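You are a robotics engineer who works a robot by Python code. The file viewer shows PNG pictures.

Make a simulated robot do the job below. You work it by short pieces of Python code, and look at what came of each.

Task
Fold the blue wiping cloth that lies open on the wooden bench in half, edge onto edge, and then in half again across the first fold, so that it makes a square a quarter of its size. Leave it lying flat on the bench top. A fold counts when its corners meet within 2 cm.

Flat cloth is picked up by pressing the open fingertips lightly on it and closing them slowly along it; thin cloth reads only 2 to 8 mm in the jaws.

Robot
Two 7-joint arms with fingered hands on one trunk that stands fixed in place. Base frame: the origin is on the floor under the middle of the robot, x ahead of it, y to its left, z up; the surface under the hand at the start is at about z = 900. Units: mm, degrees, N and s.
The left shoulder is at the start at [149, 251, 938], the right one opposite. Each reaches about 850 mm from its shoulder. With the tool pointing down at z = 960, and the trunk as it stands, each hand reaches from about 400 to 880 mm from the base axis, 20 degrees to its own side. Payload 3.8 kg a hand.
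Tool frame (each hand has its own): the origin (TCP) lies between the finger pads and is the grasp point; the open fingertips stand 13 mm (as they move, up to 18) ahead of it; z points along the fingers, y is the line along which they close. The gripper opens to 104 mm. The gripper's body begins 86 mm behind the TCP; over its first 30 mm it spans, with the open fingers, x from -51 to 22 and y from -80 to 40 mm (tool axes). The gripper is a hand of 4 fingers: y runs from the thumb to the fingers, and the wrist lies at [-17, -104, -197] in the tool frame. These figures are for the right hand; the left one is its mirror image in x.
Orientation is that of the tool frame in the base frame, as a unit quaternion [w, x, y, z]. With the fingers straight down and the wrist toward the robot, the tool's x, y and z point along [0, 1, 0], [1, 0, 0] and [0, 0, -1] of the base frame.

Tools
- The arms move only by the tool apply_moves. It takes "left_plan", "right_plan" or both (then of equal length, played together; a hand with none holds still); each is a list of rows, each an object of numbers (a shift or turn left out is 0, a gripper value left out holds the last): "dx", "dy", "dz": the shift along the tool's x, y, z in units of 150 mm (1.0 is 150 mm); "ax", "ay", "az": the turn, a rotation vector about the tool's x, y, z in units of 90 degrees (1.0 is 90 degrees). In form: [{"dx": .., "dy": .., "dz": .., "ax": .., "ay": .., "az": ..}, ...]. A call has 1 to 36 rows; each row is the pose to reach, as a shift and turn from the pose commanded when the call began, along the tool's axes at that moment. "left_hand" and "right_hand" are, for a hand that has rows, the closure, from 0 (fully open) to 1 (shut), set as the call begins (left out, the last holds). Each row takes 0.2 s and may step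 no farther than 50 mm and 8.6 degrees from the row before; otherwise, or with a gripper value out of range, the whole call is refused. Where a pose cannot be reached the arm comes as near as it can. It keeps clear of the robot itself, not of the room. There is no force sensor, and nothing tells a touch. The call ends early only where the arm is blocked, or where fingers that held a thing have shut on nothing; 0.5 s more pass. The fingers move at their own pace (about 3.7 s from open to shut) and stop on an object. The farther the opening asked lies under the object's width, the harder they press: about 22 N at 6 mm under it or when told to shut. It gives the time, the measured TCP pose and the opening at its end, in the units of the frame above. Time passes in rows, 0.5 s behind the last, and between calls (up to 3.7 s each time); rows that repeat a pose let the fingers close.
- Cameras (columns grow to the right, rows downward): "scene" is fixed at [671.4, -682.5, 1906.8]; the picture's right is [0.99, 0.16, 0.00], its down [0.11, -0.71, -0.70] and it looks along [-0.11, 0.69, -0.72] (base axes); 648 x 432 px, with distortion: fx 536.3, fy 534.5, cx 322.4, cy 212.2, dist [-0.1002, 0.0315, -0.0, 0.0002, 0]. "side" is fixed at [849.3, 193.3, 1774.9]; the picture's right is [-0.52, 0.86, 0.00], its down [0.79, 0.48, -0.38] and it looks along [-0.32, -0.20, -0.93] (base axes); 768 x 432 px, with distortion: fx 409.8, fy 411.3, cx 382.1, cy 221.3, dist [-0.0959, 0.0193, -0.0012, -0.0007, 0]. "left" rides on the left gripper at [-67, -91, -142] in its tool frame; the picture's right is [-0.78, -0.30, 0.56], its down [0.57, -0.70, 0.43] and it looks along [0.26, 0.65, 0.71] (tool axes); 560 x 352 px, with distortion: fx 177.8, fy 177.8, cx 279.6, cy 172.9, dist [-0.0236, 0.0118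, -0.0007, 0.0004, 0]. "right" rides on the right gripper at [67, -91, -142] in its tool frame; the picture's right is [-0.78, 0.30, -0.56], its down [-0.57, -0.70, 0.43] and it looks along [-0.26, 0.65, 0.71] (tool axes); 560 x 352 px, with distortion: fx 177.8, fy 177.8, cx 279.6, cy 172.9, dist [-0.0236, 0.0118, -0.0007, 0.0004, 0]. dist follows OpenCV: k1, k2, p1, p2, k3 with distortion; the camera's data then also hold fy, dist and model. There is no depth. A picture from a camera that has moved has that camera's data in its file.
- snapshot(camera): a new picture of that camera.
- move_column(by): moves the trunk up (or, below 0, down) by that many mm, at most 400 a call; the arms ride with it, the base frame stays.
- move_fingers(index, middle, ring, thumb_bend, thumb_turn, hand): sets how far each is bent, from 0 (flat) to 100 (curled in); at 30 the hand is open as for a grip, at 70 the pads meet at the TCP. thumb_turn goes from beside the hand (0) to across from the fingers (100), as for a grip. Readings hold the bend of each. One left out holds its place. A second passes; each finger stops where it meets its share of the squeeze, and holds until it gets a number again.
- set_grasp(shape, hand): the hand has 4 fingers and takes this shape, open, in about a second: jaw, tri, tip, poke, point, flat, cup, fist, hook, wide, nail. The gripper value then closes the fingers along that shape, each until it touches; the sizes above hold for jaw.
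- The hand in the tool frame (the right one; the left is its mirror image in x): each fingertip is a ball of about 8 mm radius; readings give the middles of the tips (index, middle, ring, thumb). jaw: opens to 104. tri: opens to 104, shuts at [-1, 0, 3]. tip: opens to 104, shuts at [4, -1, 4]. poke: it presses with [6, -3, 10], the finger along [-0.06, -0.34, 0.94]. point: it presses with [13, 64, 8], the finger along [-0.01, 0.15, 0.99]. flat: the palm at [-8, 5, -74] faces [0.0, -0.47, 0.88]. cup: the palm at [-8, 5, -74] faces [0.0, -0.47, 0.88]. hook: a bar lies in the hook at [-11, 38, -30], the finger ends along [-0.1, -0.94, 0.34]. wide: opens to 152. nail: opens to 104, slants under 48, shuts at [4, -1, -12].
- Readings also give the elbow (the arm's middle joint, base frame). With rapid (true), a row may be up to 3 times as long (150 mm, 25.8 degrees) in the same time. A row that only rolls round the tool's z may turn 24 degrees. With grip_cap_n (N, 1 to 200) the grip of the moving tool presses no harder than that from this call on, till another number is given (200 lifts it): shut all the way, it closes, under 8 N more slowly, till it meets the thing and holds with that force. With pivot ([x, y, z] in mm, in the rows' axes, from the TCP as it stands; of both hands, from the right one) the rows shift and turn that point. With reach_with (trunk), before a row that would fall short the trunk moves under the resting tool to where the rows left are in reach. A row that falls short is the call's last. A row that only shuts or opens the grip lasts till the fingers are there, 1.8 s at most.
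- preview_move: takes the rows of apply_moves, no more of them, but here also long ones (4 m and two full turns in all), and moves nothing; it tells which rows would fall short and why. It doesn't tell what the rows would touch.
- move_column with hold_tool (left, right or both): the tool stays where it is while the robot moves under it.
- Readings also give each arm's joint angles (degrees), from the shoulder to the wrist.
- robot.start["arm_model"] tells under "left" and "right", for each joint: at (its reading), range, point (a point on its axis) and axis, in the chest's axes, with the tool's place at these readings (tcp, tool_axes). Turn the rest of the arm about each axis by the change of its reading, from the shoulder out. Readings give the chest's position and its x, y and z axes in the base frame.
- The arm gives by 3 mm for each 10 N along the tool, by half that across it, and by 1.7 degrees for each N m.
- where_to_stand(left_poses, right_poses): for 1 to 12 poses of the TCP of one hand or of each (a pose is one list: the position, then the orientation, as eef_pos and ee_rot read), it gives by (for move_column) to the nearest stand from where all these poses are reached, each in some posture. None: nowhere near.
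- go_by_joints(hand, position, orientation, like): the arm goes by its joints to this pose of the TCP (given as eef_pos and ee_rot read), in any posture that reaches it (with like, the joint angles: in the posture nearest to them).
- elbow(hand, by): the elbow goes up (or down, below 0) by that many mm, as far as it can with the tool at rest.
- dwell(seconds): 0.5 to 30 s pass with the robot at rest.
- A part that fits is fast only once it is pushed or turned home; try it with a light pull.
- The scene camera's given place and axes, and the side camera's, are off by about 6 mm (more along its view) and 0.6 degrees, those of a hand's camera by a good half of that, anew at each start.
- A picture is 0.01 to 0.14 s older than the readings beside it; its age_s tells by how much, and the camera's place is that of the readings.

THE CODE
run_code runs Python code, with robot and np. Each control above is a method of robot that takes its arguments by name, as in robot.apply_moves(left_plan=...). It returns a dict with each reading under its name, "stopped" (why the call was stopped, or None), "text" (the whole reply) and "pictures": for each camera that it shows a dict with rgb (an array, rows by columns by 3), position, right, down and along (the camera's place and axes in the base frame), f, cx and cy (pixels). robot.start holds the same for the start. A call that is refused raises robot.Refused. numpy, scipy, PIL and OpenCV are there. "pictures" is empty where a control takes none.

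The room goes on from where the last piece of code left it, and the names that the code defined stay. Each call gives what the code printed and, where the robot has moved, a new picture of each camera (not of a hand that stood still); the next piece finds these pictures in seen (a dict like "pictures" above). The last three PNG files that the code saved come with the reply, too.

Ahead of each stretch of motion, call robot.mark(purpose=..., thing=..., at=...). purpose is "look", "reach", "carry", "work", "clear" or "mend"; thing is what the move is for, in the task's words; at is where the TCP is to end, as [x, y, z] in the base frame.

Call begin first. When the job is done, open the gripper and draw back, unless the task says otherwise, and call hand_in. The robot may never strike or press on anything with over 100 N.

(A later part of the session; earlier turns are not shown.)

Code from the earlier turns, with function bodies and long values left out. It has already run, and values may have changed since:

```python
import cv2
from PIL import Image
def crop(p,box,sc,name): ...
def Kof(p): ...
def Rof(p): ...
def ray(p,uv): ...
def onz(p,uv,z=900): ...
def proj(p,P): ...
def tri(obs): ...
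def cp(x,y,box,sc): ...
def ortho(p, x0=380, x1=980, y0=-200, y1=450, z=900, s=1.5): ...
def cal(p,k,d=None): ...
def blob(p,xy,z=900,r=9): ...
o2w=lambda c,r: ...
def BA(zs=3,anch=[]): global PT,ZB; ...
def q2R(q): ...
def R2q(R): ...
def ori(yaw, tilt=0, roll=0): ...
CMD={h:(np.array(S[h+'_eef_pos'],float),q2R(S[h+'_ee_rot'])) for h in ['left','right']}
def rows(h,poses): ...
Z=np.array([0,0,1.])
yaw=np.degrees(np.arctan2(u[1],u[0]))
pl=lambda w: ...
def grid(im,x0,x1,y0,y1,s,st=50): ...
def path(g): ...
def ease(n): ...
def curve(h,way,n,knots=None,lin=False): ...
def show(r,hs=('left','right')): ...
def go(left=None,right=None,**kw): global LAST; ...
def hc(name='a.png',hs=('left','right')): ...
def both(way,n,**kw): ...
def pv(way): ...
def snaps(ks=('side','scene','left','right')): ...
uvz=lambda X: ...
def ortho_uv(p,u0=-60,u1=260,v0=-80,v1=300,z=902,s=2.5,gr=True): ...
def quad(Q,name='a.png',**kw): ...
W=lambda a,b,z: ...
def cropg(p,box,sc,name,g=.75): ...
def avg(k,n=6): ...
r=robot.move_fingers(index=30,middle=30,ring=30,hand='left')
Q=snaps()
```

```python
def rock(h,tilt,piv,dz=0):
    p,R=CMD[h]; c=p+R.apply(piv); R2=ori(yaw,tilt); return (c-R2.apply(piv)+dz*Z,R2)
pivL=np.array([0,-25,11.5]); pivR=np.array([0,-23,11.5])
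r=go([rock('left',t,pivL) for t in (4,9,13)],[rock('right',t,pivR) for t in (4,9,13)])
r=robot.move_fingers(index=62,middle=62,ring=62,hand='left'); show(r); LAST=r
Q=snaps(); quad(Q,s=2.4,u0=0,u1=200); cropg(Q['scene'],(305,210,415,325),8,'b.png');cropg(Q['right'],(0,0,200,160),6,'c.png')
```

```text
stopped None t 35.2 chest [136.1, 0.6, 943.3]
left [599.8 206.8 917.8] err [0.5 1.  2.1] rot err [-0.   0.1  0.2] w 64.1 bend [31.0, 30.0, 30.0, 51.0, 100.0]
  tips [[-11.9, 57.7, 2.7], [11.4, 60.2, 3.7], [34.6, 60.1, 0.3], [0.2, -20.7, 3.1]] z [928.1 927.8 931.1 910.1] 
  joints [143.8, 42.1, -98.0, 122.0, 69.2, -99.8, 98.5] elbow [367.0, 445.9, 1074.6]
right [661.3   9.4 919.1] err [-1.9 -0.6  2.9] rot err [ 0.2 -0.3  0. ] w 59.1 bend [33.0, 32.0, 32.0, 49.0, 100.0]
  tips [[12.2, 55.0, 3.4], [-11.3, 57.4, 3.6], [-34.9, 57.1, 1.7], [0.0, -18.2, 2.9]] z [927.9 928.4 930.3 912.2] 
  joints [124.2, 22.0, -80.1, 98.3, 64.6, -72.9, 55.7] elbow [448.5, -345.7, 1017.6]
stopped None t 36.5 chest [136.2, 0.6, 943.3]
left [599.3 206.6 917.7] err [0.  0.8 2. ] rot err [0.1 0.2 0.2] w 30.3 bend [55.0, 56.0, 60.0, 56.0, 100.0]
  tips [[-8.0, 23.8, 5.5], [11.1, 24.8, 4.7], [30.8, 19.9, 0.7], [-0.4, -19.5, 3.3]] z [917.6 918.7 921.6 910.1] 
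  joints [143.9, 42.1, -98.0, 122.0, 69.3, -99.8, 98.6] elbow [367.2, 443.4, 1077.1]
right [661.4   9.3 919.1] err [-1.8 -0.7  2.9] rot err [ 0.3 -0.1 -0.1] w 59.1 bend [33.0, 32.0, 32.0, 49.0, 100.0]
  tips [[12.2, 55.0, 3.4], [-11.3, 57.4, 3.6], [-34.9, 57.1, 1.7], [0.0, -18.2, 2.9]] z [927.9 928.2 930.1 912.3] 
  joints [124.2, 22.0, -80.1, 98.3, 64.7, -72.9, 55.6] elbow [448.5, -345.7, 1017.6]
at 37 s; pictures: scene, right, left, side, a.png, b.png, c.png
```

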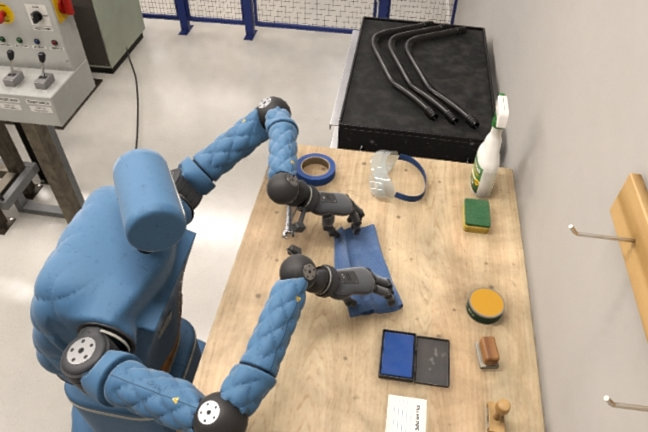

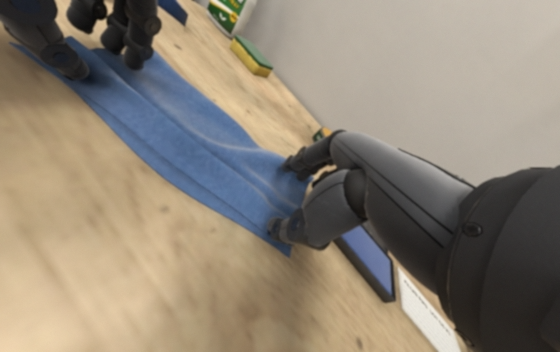

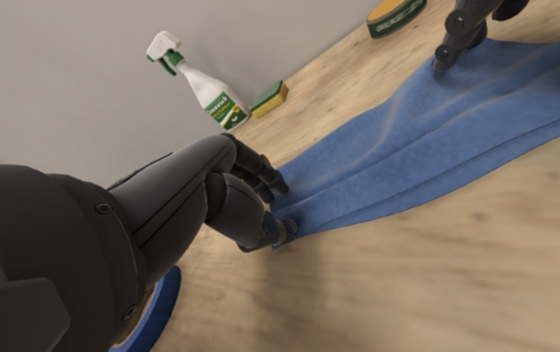

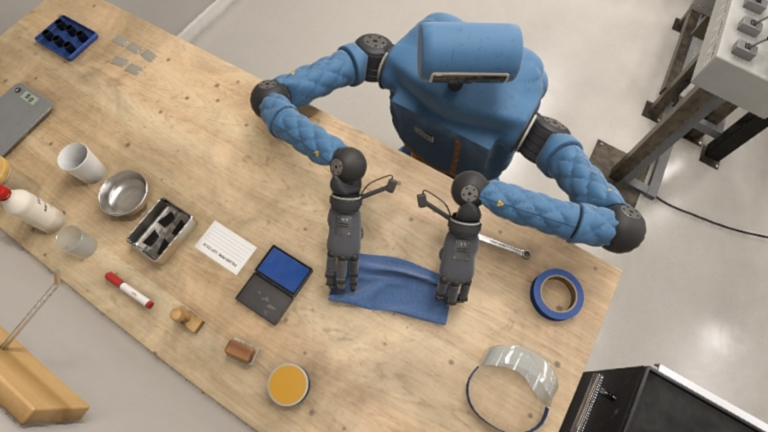

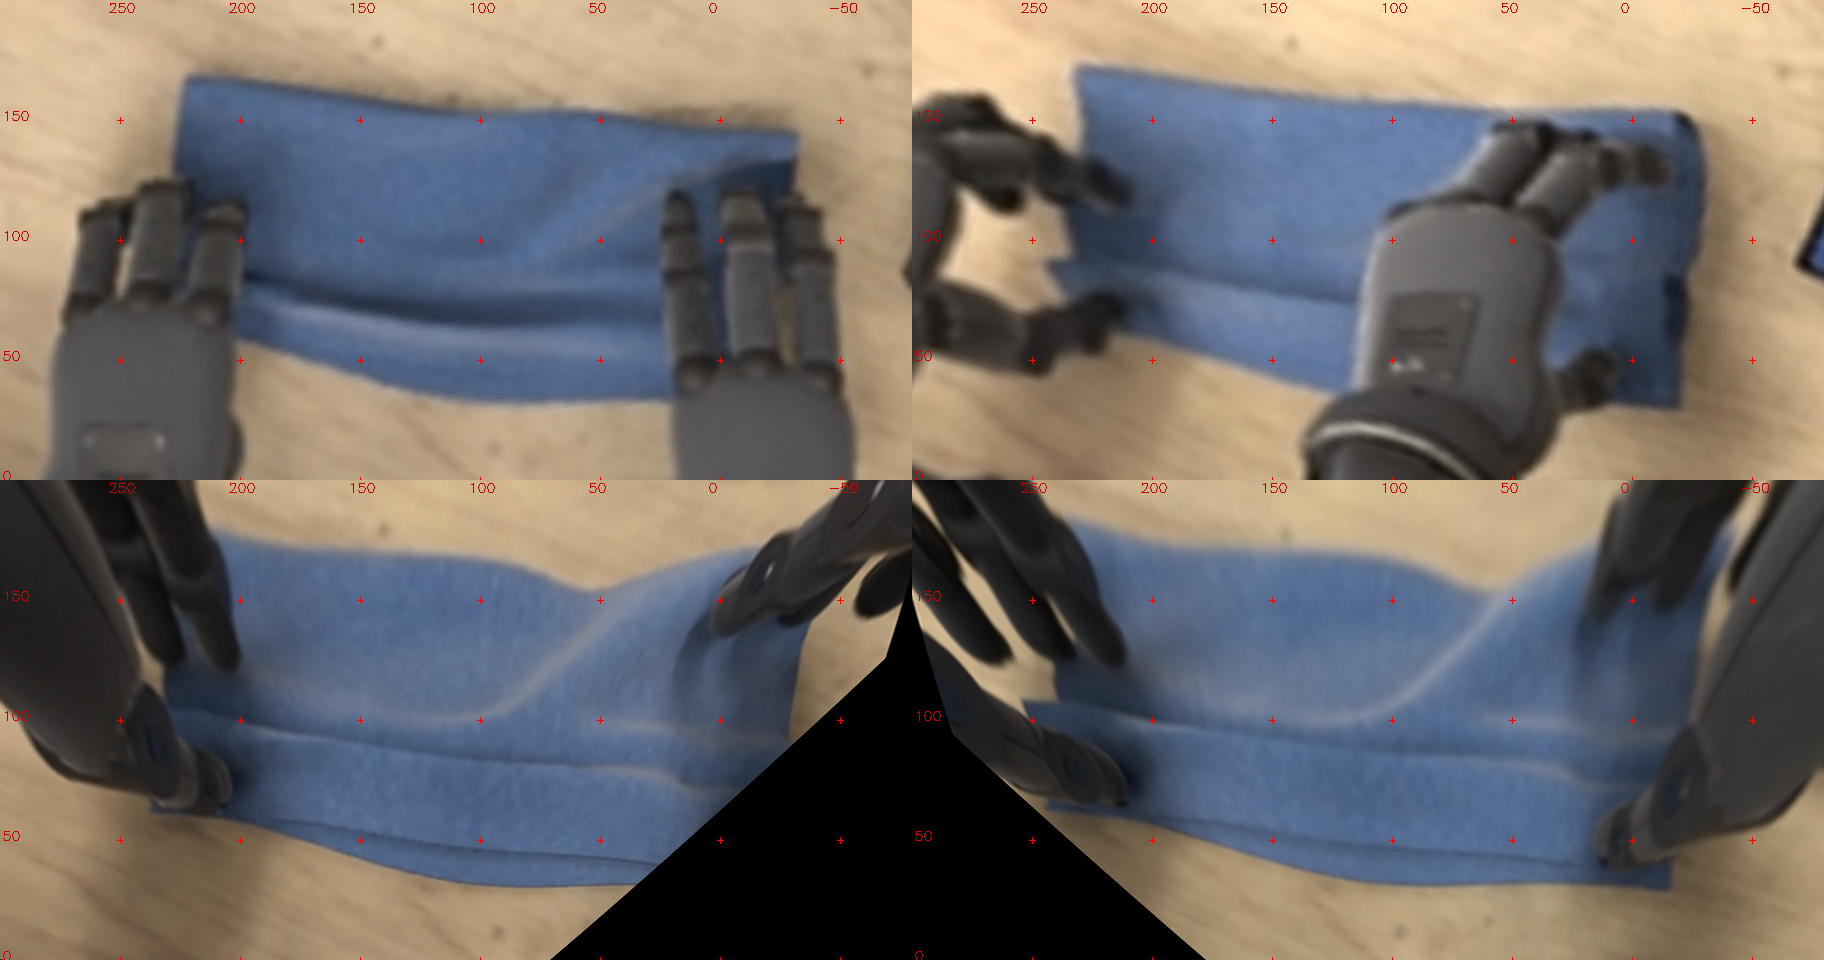

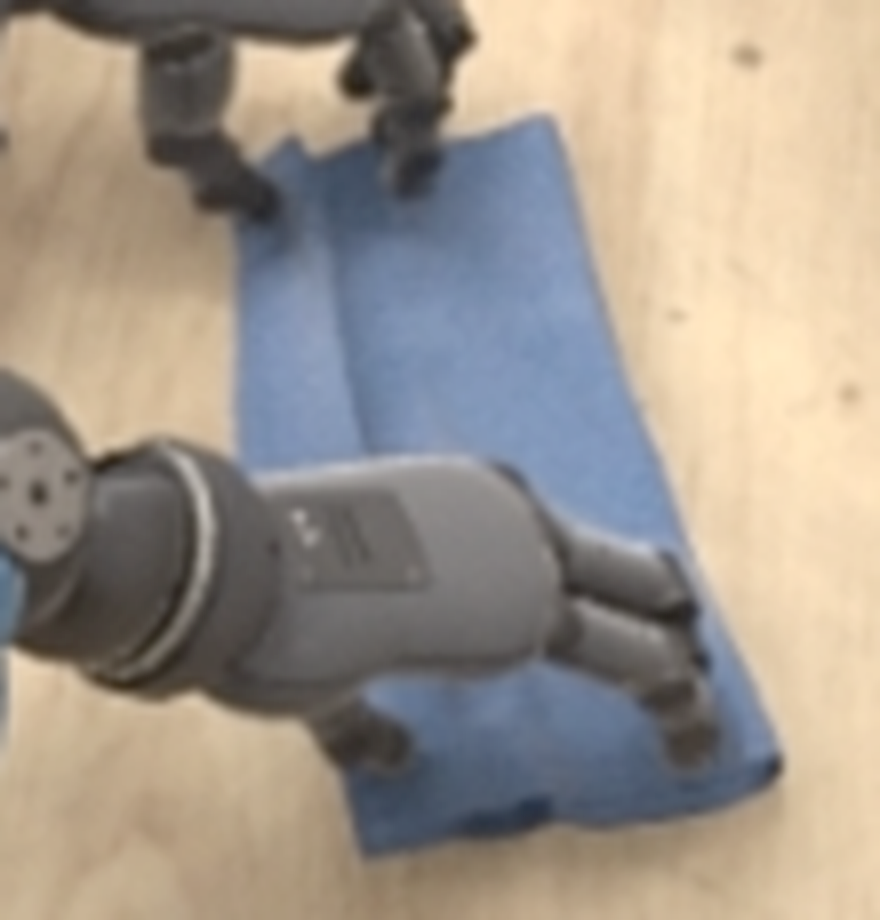

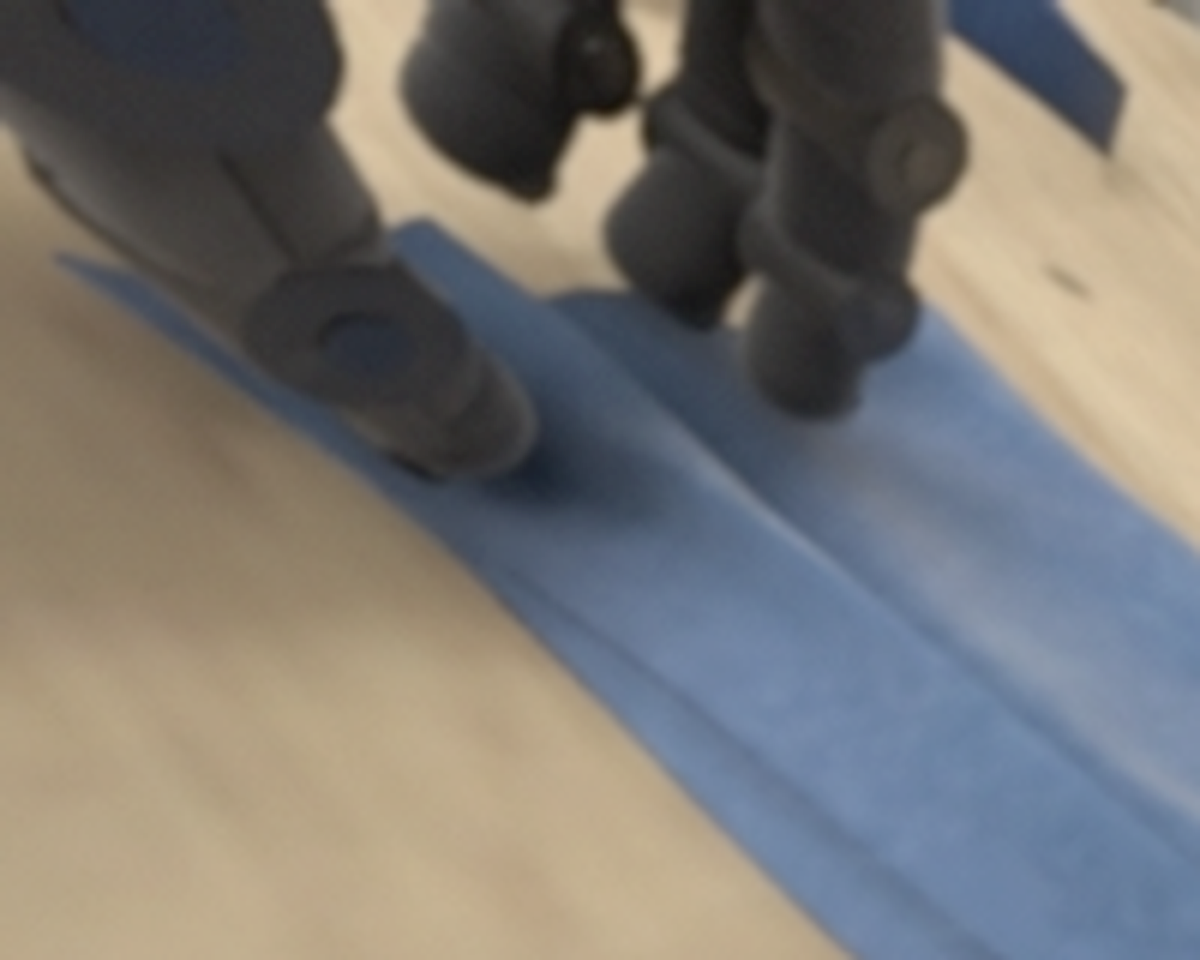

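```python
r=go([rock('left',t,pivL) for t in (9,5,2.3)],None)
r=robot.move_fingers(index=28,middle=28,ring=28,hand='left'); show(r); LAST=r
Q=snaps(); quad(Q,s=2.4,u0=0,u1=220); cropg(Q['scene'],(305,210,415,325),8,'b.png');cropg(Q['right'],(0,0,200,160),6,'c.png')
```

```text
stopped None t 37.6 chest [136.3, 0.6, 943.2]
left [601.7 207.4 914.3] err [-0.1  0.4  2.9] rot err [ 0.1 -0.1  0.1] w 25.2 bend [61.0, 62.0, 61.0, 61.0, 100.0]
  tips [[-7.9, 18.3, 3.5], [11.9, 18.4, 3.7], [31.4, 18.7, 1.1], [0.2, -20.7, 3.1]] z [911.5 911.3 913.9 910.4] 
  joints [141.9, 42.7, -95.5, 114.3, 77.8, -98.0, 92.1] elbow [370.3, 446.0, 1070.4]
stopped None t 38.9 chest [136.2, 0.6, 943.3]
left [601.6 207.1 914.4] err [-0.2  0.1  3. ] rot err [-0.2 -0.2  0.1] w 61.5 bend [33.0, 35.0, 32.0, 51.0, 100.0]
  tips [[-12.0, 55.1, 4.4], [11.3, 52.2, 6.2], [34.4, 56.2, 0.5], [0.2, -20.7, 3.1]] z [912.5 910.5 916.3 910.4] 
  joints [141.9, 42.6, -95.5, 114.4, 77.7, -98.0, 92.2] elbow [370.3, 446.0, 1070.4]
right [661.4   9.4 919.1] err [-1.8 -0.6  2.9] rot err [ 0.3 -0.1 -0.1] w 59.3 bend [33.0, 32.0, 32.0, 49.0, 100.0]
  tips [[12.2, 55.0, 3.4], [-11.3, 57.4, 3.6], [-34.9, 57.1, 1.7], [0.0, -18.2, 2.9]] z [927.9 928.2 930.1 912.3] 
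  joints [124.2, 22.0, -80.1, 98.3, 64.7, -72.9, 55.6] elbow [448.5, -345.7, 1017.6]
at 39 s; pictures: scene, left, side, a.png, b.png, c.png
```

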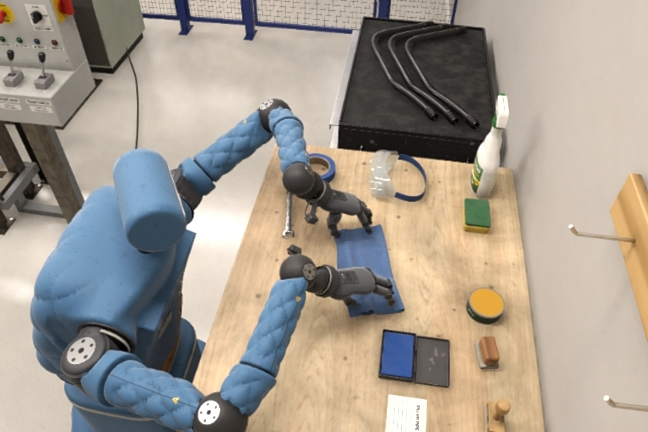

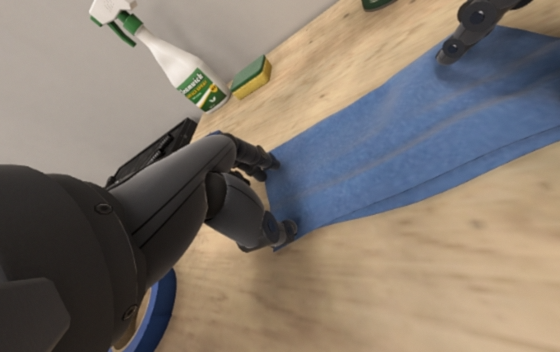

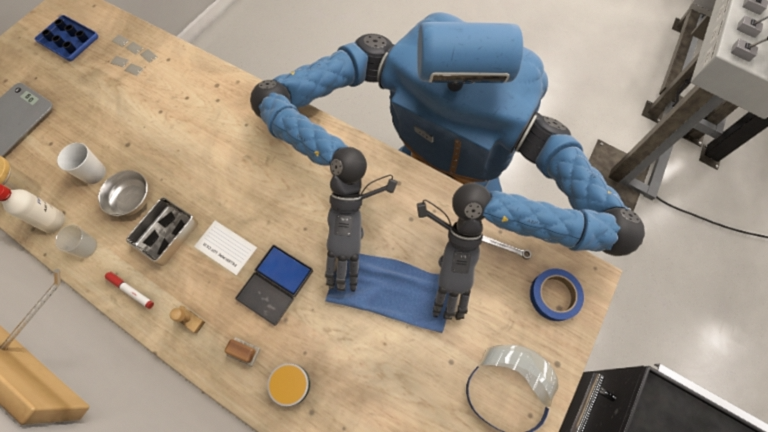

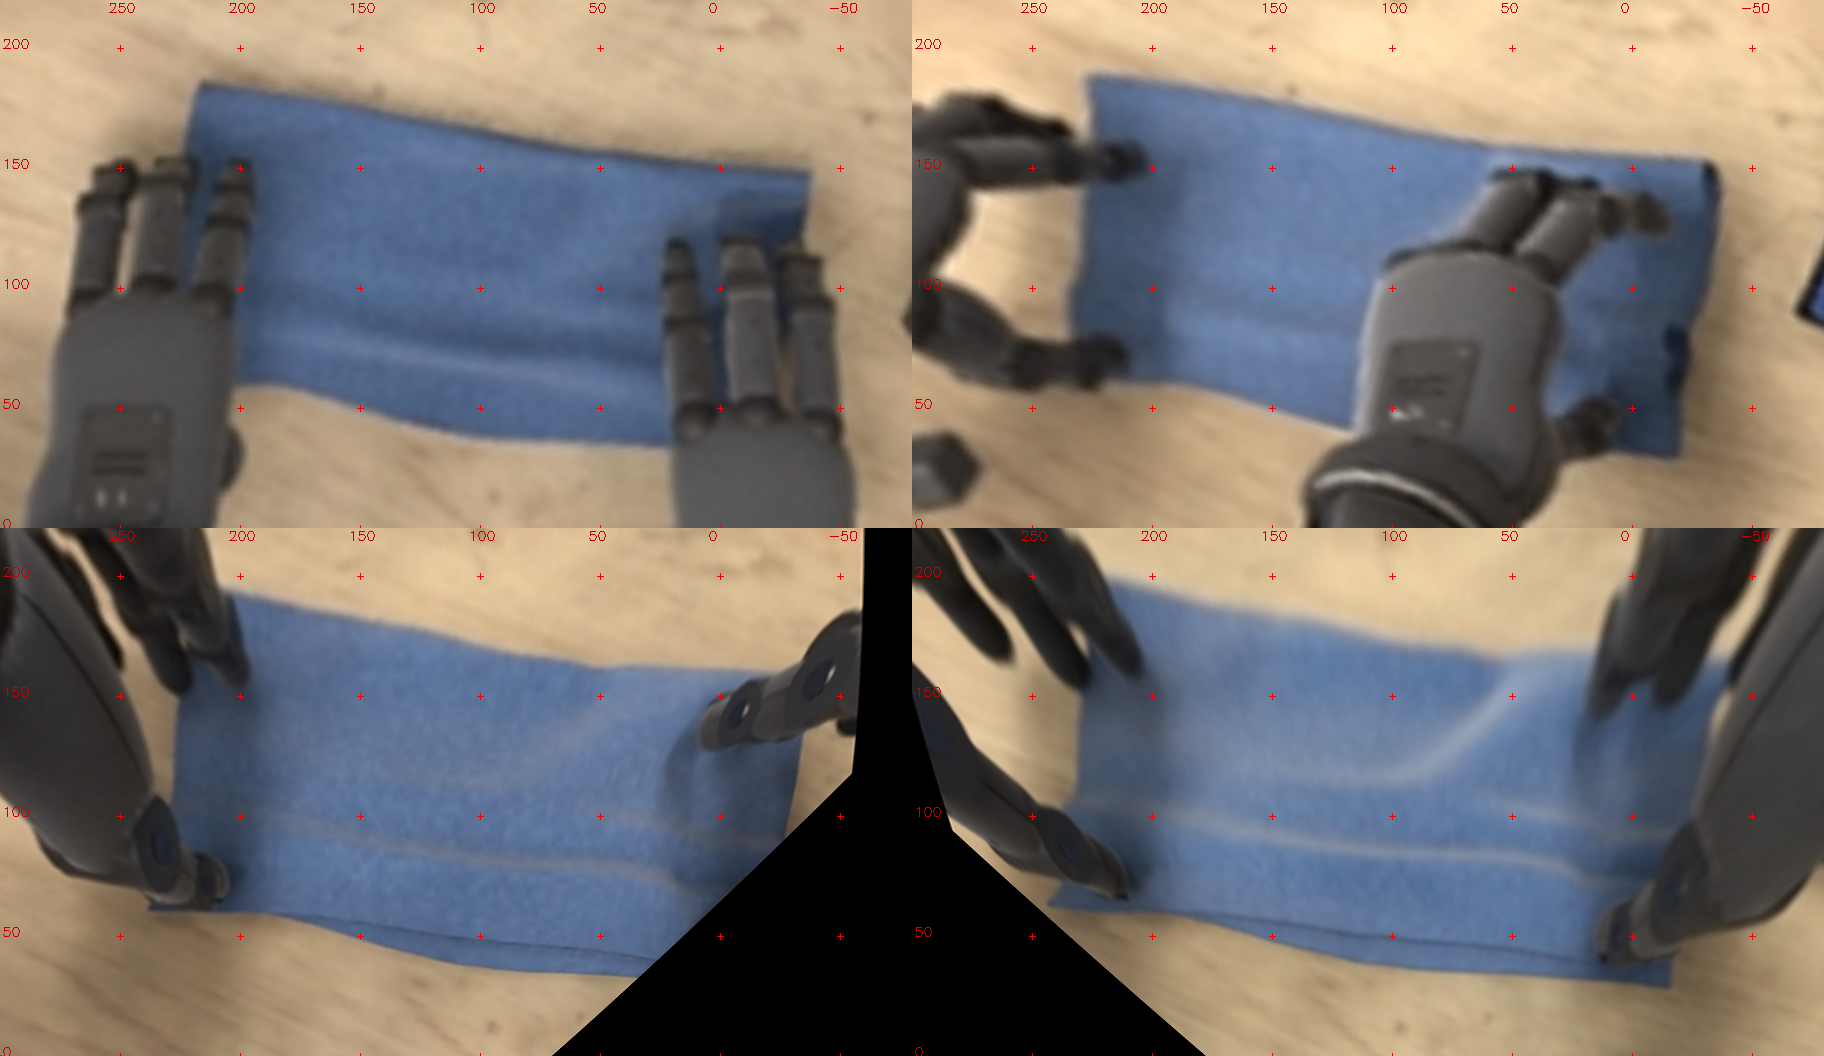

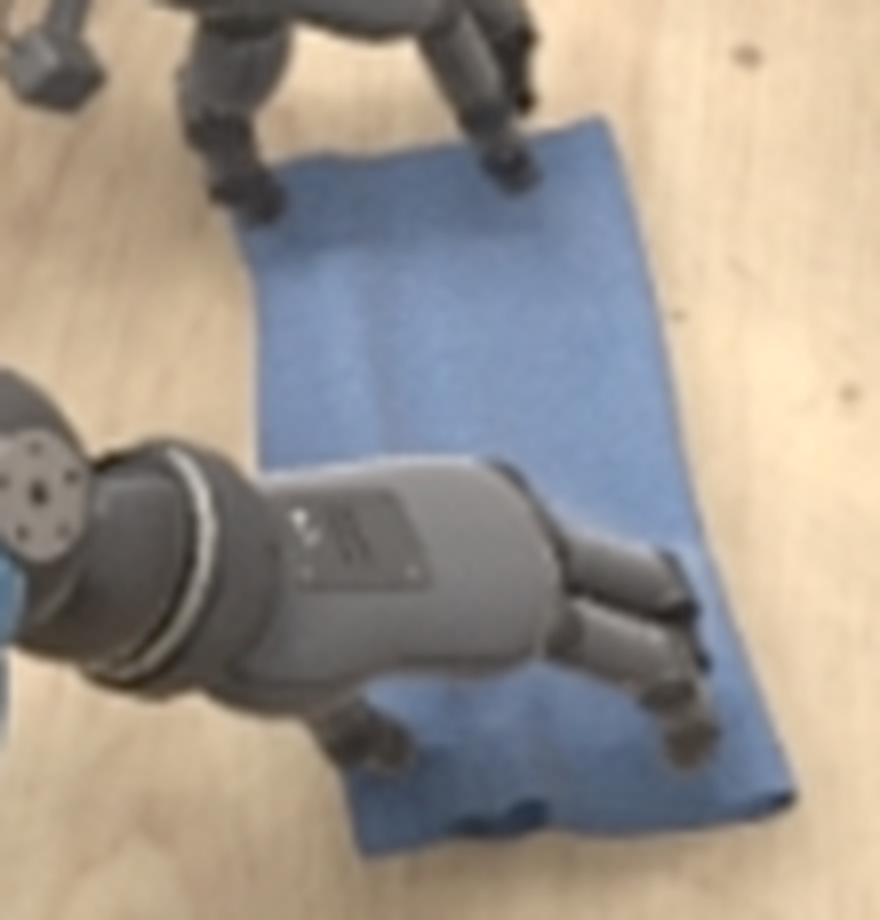

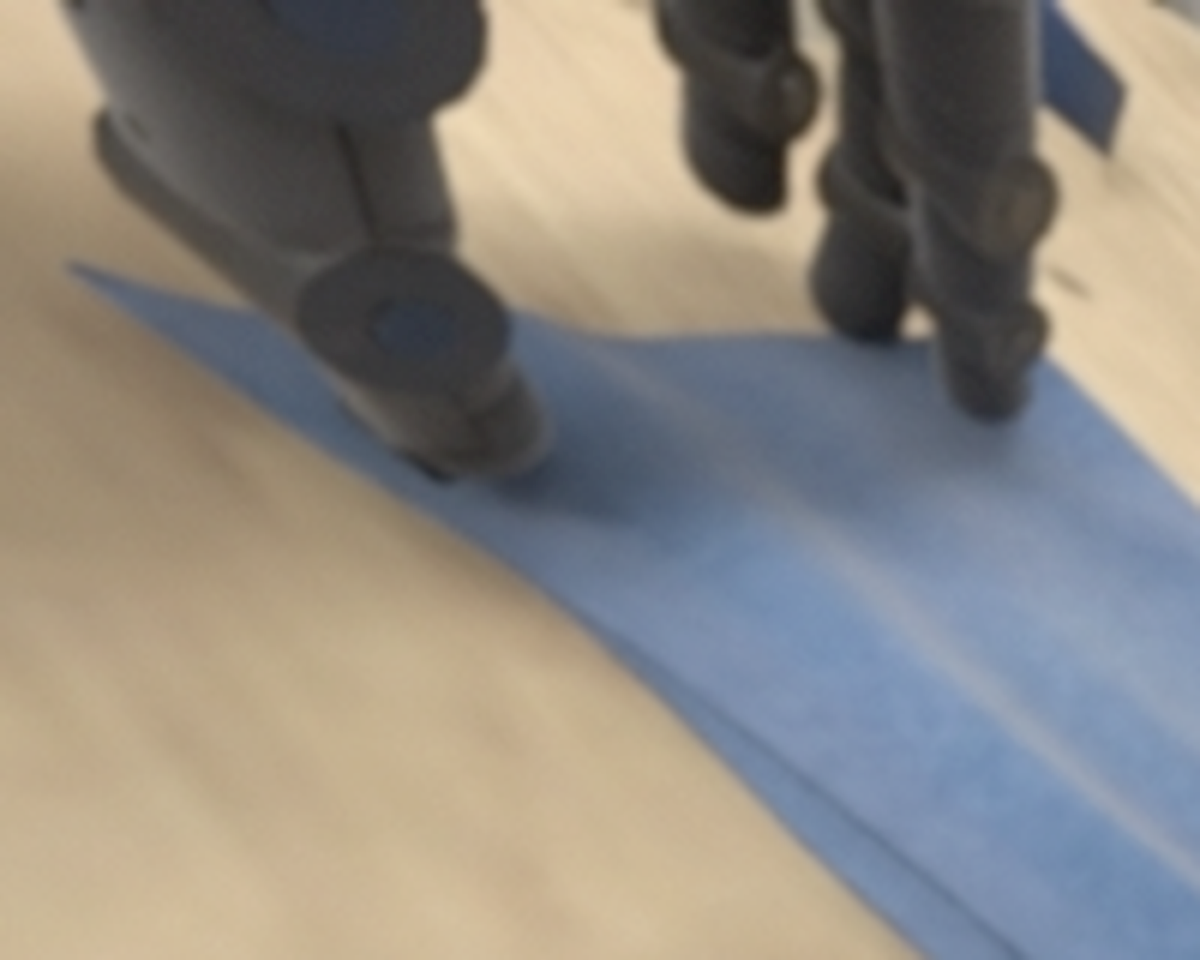

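```python
robot.mark(purpose='mend',thing='ruck in the blue wiping cloth',at=list(map(float,rock('right',1.8,pivR)[0])))
r=robot.move_fingers(index=54,middle=54,ring=54,hand='right')
r=go(None,[rock('right',t,pivR) for t in (9,5,1.8)])
r=robot.move_fingers(index=26,middle=26,ring=26,hand='right'); show(r); LAST=r
Q=snaps(); quad(Q,s=2.4,u0=0,u1=220); cropg(Q['scene'],(305,210,415,325),8,'b.png');cropg(Q['left'],(360,0,560,170),6,'c.png')
```

```text
stopped None t 41.5 chest [136.2, 0.6, 943.3]
right [664.4  10.8 915. ] err [-1.4 -0.4  3. ] rot err [0.1 0.  0. ] w 34.8 bend [53.0, 54.0, 54.0, 62.0, 100.0]
  tips [[9.2, 30.1, 3.7], [-11.3, 28.9, 3.9], [-32.1, 28.3, -0.1], [0.0, -18.2, 2.9]] z [912.2 912.  915.9 911.5] 
  joints [125.2, 16.6, -79.3, 86.1, 75.3, -78.5, 46.8] elbow [456.7, -314.9, 1025.0]
stopped None t 42.8 chest [136.2, 0.6, 943.3]
left [601.6 207.3 914.3] err [-0.2  0.3  2.9] rot err [-0.  -0.3  0.1] w 66.9 bend [29.0, 28.0, 28.0, 61.0, 100.0]
  tips [[-12.1, 61.0, 2.1], [11.3, 63.6, 3.1], [35.2, 62.0, -0.3], [0.5, -20.8, 3.4]] z [914.8 913.8 917.  910. ] 
  joints [141.9, 42.6, -95.5, 114.4, 77.8, -98.0, 92.1] elbow [370.3, 446.0, 1070.4]
right [664.3  10.9 915.1] err [-1.5 -0.3  3.1] rot err [0.1 0.  0. ] w 61.1 bend [34.0, 27.0, 30.0, 49.0, 100.0]
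  tips [[11.9, 56.3, 3.7], [-11.1, 65.7, 3.8], [-34.5, 59.7, -1.3], [0.0, -18.2, 2.9]] z [913.1 913.3 918.2 911.6] 
  joints [125.2, 16.6, -79.3, 86.2, 75.2, -78.5, 46.8] elbow [456.7, -314.9, 1025.0]
at 43 s; pictures: scene, right, side, a.png, b.png, c.png
```

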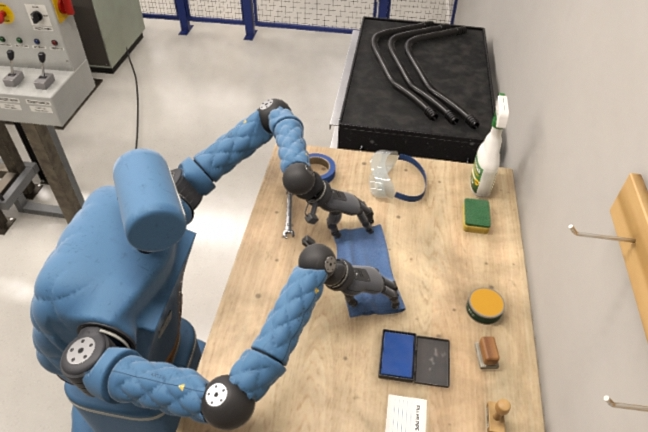

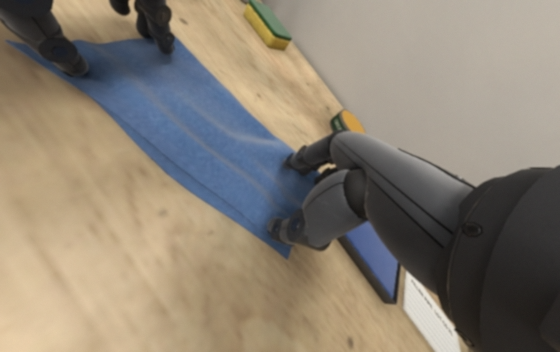

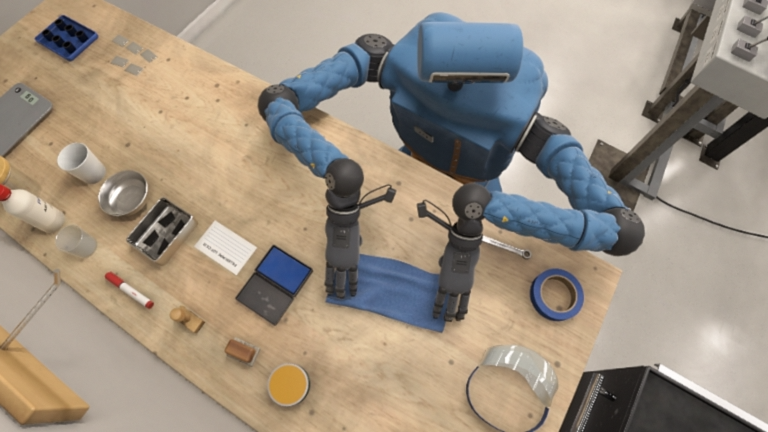

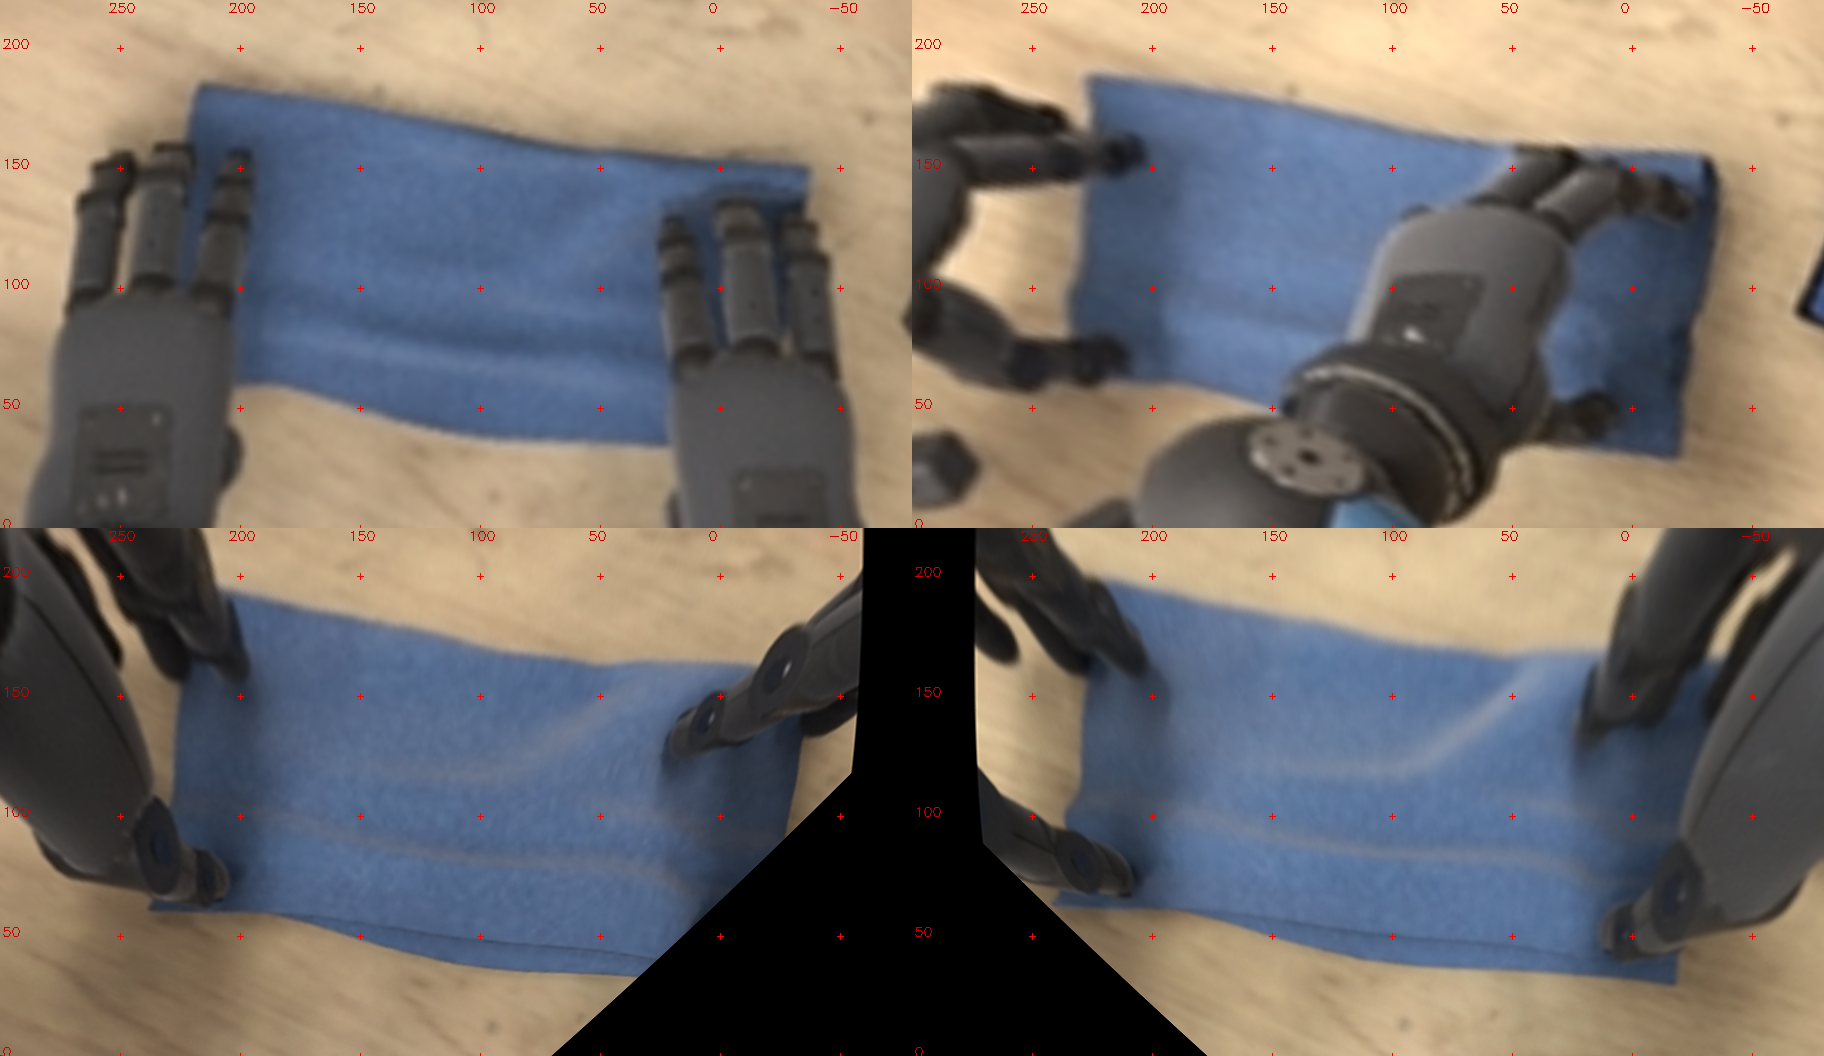

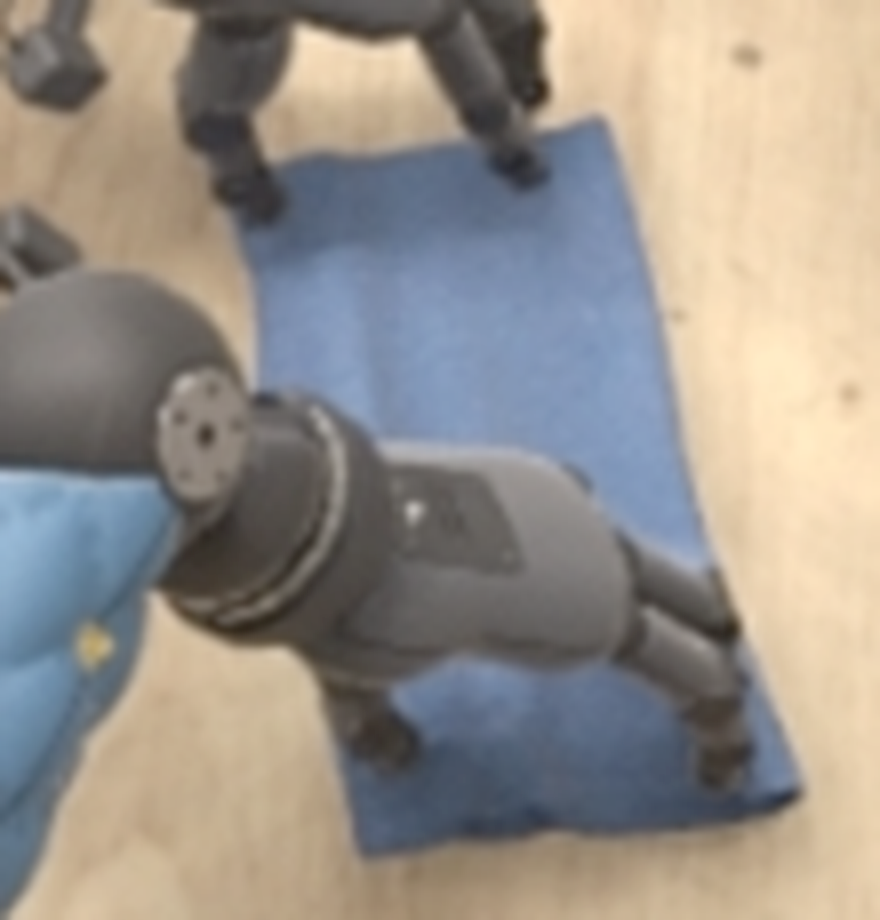

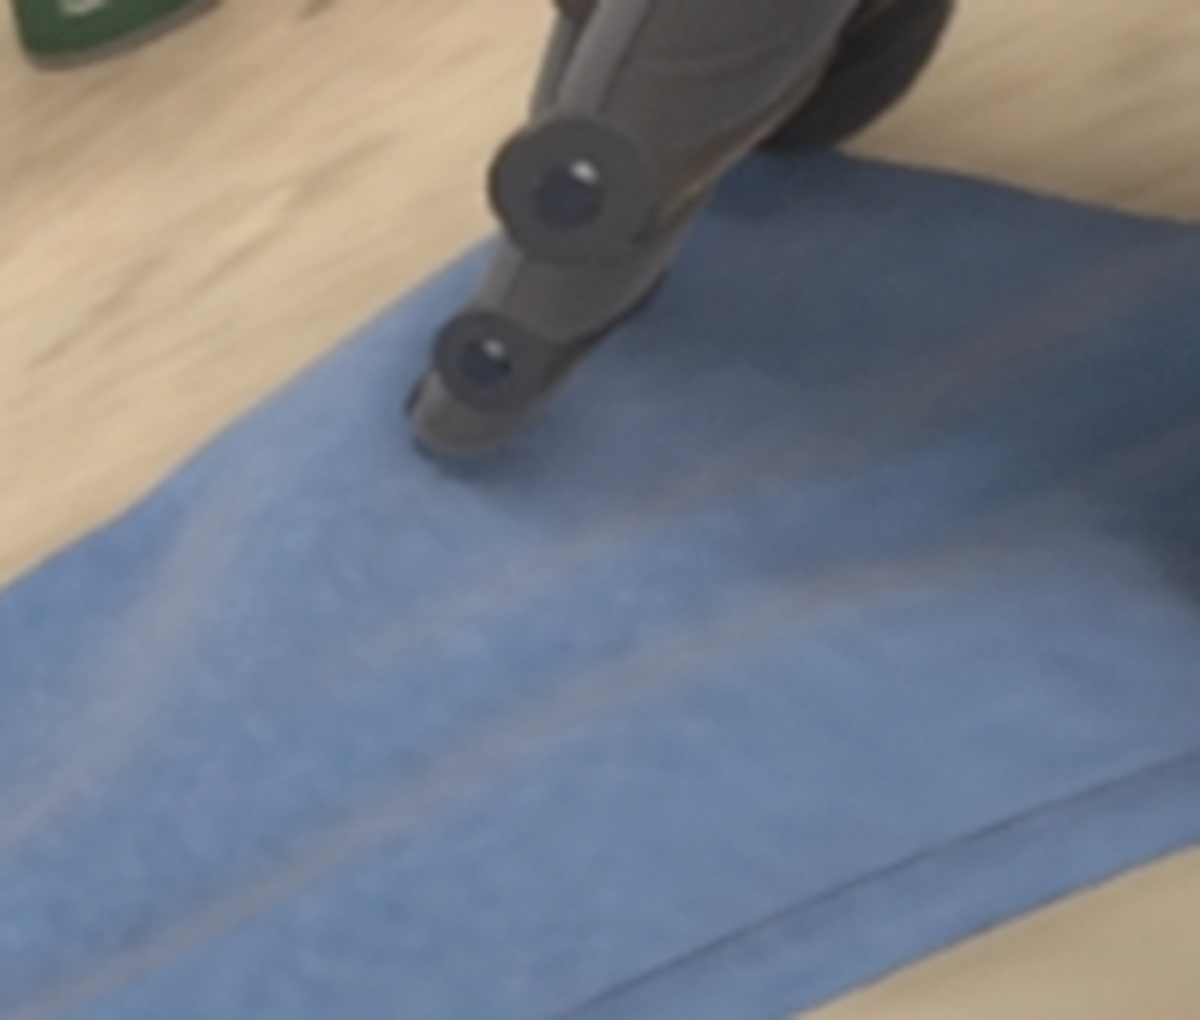

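```python
def enh(p,box,sc,name=None):
    im=np.array(Image.fromarray(p['rgb']).crop(box).resize((int((box[2]-box[0])*sc),int((box[3]-box[1])*sc)),Image.BICUBIC)).astype(float)
    m=(im[...,2]>im[...,0]*1.15).astype(float); L=im.mean(2)
    bl=cv2.GaussianBlur(L*m,(0,0),5*sc)/(cv2.GaussianBlur(m,(0,0),5*sc)+1e-3)
    Ls=cv2.GaussianBlur(L,(0,0),.5*sc)
    g=np.clip(140+600*(Ls/(bl+1e-3)-1),0,255)
    out=np.where(m[...,None]>0,g[...,None]*np.array([.75,.85,1]),im).astype('u1')
    if name: Image.fromarray(out).save(name)
    return out
Image.fromarray(np.hstack([enh(Q['left'],(250,180,340,270),8),enh(Q['right'],(220,180,310,270),8)])).save('a.png')
enh(Q['scene'],(340,270,415,325),14,'b.png')
y2=yaw-7.2-90
w2=[(W(85,200,960),ori(yaw)),(W(80,110,1010),ori(yaw-45)),(W(85,-5,960),ori(y2)),(W(85,-5,910),ori(y2)),(W(100,100,1020),ori(y2,15)),(W(115,225,930),ori(y2,33))]
wr2=[(W(60,0,960),ori(yaw))]+[(np.array([560,-190,1030.]),ori(45))]*5
print(robot.preview_move(left_plan=rows('left',w2),right_plan=rows('right',wr2))['text'])
```

```text
every row is in reach
left fingertips at the last pose, as now bent (base frame): [[623.0, 178.0, 964.0], [646.0, 183.0, 964.0], [668.0, 193.0, 967.0], [614.0, 246.0, 919.0]]
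right fingertips at the last pose, as now bent (base frame): [[591.0, -140.0, 1028.0], [614.0, -150.0, 1028.0], [629.0, -169.0, 1032.0], [545.0, -203.0, 1027.0]]
at 43 s; pictures: scene, side, a.png, b.png
```

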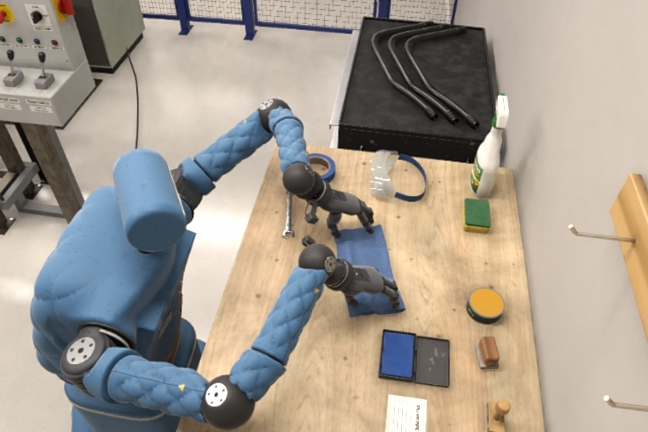

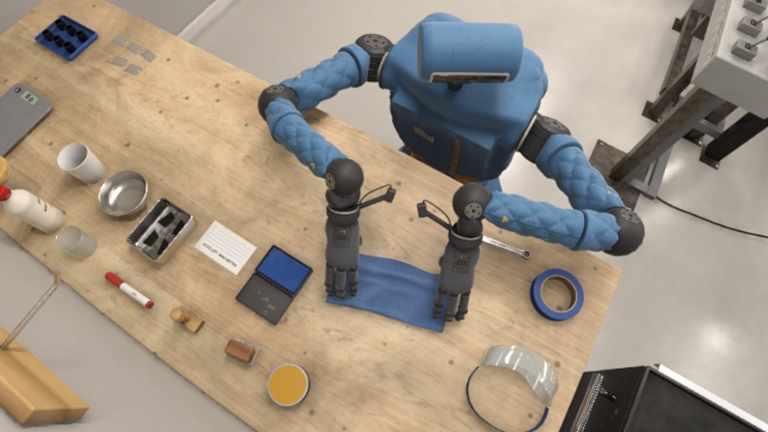

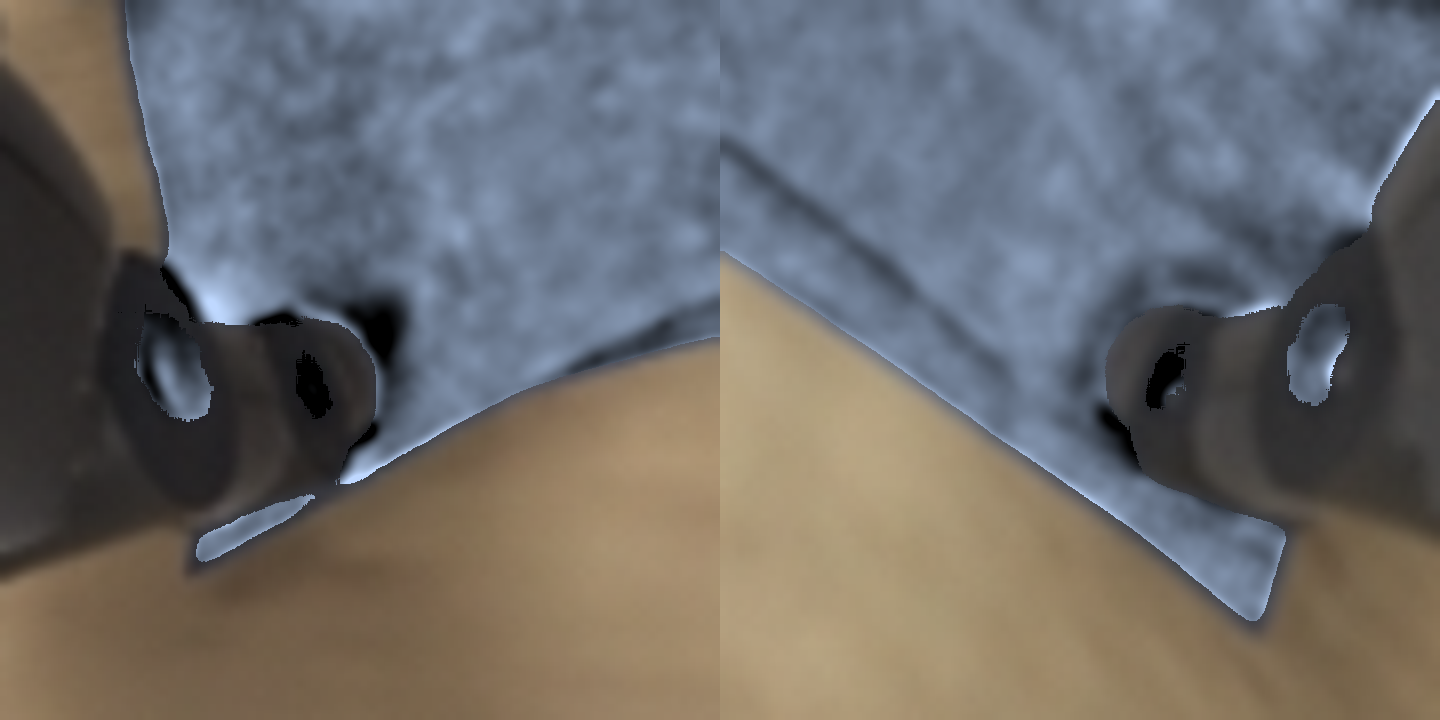

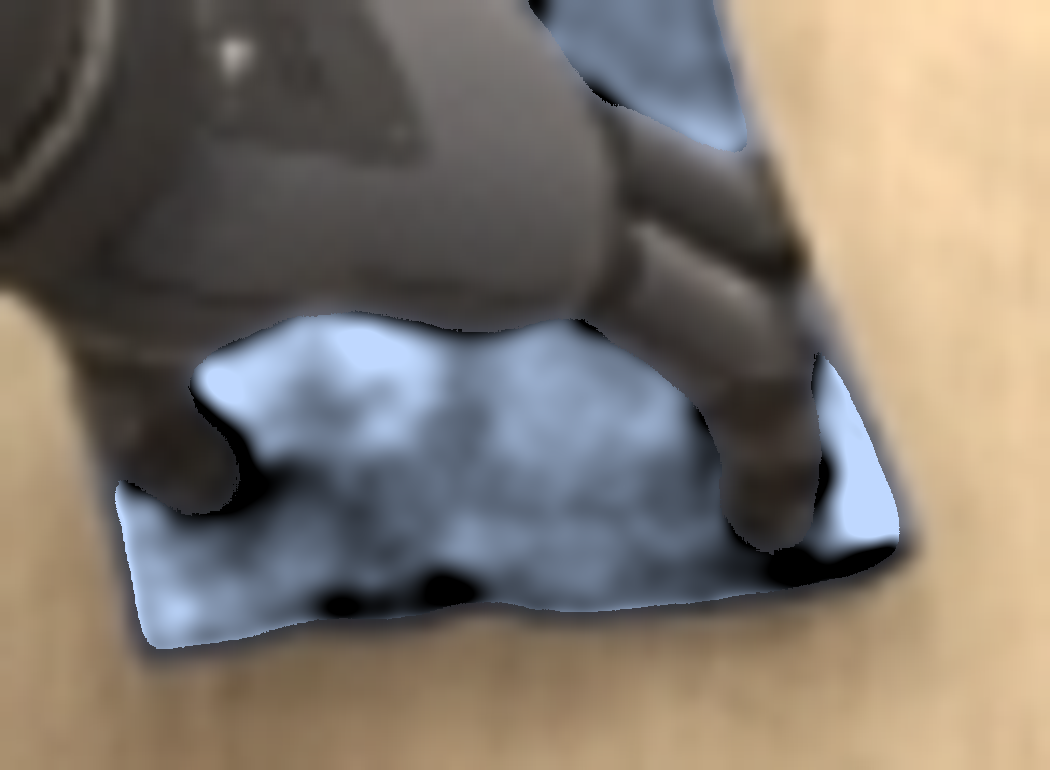

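```python
robot.mark(purpose='clear',thing='blue wiping cloth',at=[560,-190,1030])
wl=curve('left',[(W(89,211,935),ori(yaw,2)),(W(88,200,980),ori(yaw-8,1)),(W(85,120,1015),ori(yaw-55))],12)
wr=curve('right',[(W(64,6,935),ori(yaw,2)),(W(45,-25,985),ori(yaw+4,1)),(np.array([560,-190,1030.]),ori(45))],12)
r=go(wl,wr)
Q=snaps(); quad(Q,s=2.4,u0=0,u1=220); cropg(Q['scene'],(320,215,420,325),9,'b.png',1)
```

```text
stopped None t 46.6 chest [135.0, 0.1, 943.2]
left [ 635.8  124.  1014.6] err [-0.6  1.3 -0.4] rot err [-0.1  0.4  0. ] w 67.2 bend [29.0, 28.0, 28.0, 61.0, 100.0]
  tips [[-12.1, 61.0, 2.1], [11.3, 63.6, 3.1], [35.2, 62.0, -0.3], [-0.1, -21.2, 2.6]] z [1012.5 1011.7 1015.2 1012. ] 
  joints [139.4, 34.4, -81.1, 87.8, 96.4, -82.3, 27.9] elbow [394.4, 408.6, 1079.0]
right [ 559.  -190.5 1030.2] err [-1.  -0.5  0.2] rot err [-0.2  0.1  0. ] w 70.8 bend [26.0, 26.0, 26.0, 62.0, 100.0]
  tips [[12.8, 64.9, -0.1], [-11.6, 66.4, 3.0], [-35.1, 64.6, -0.4], [-0.6, -20.6, 3.1]] z [1030.6 1027.4 1030.8 1027. ] 
  joints [131.3, 47.0, -62.6, 98.8, 103.9, -92.3, 15.0] elbow [366.1, -466.0, 1035.5]
at 47 s; pictures: scene, right, left, side, a.png, b.png
```

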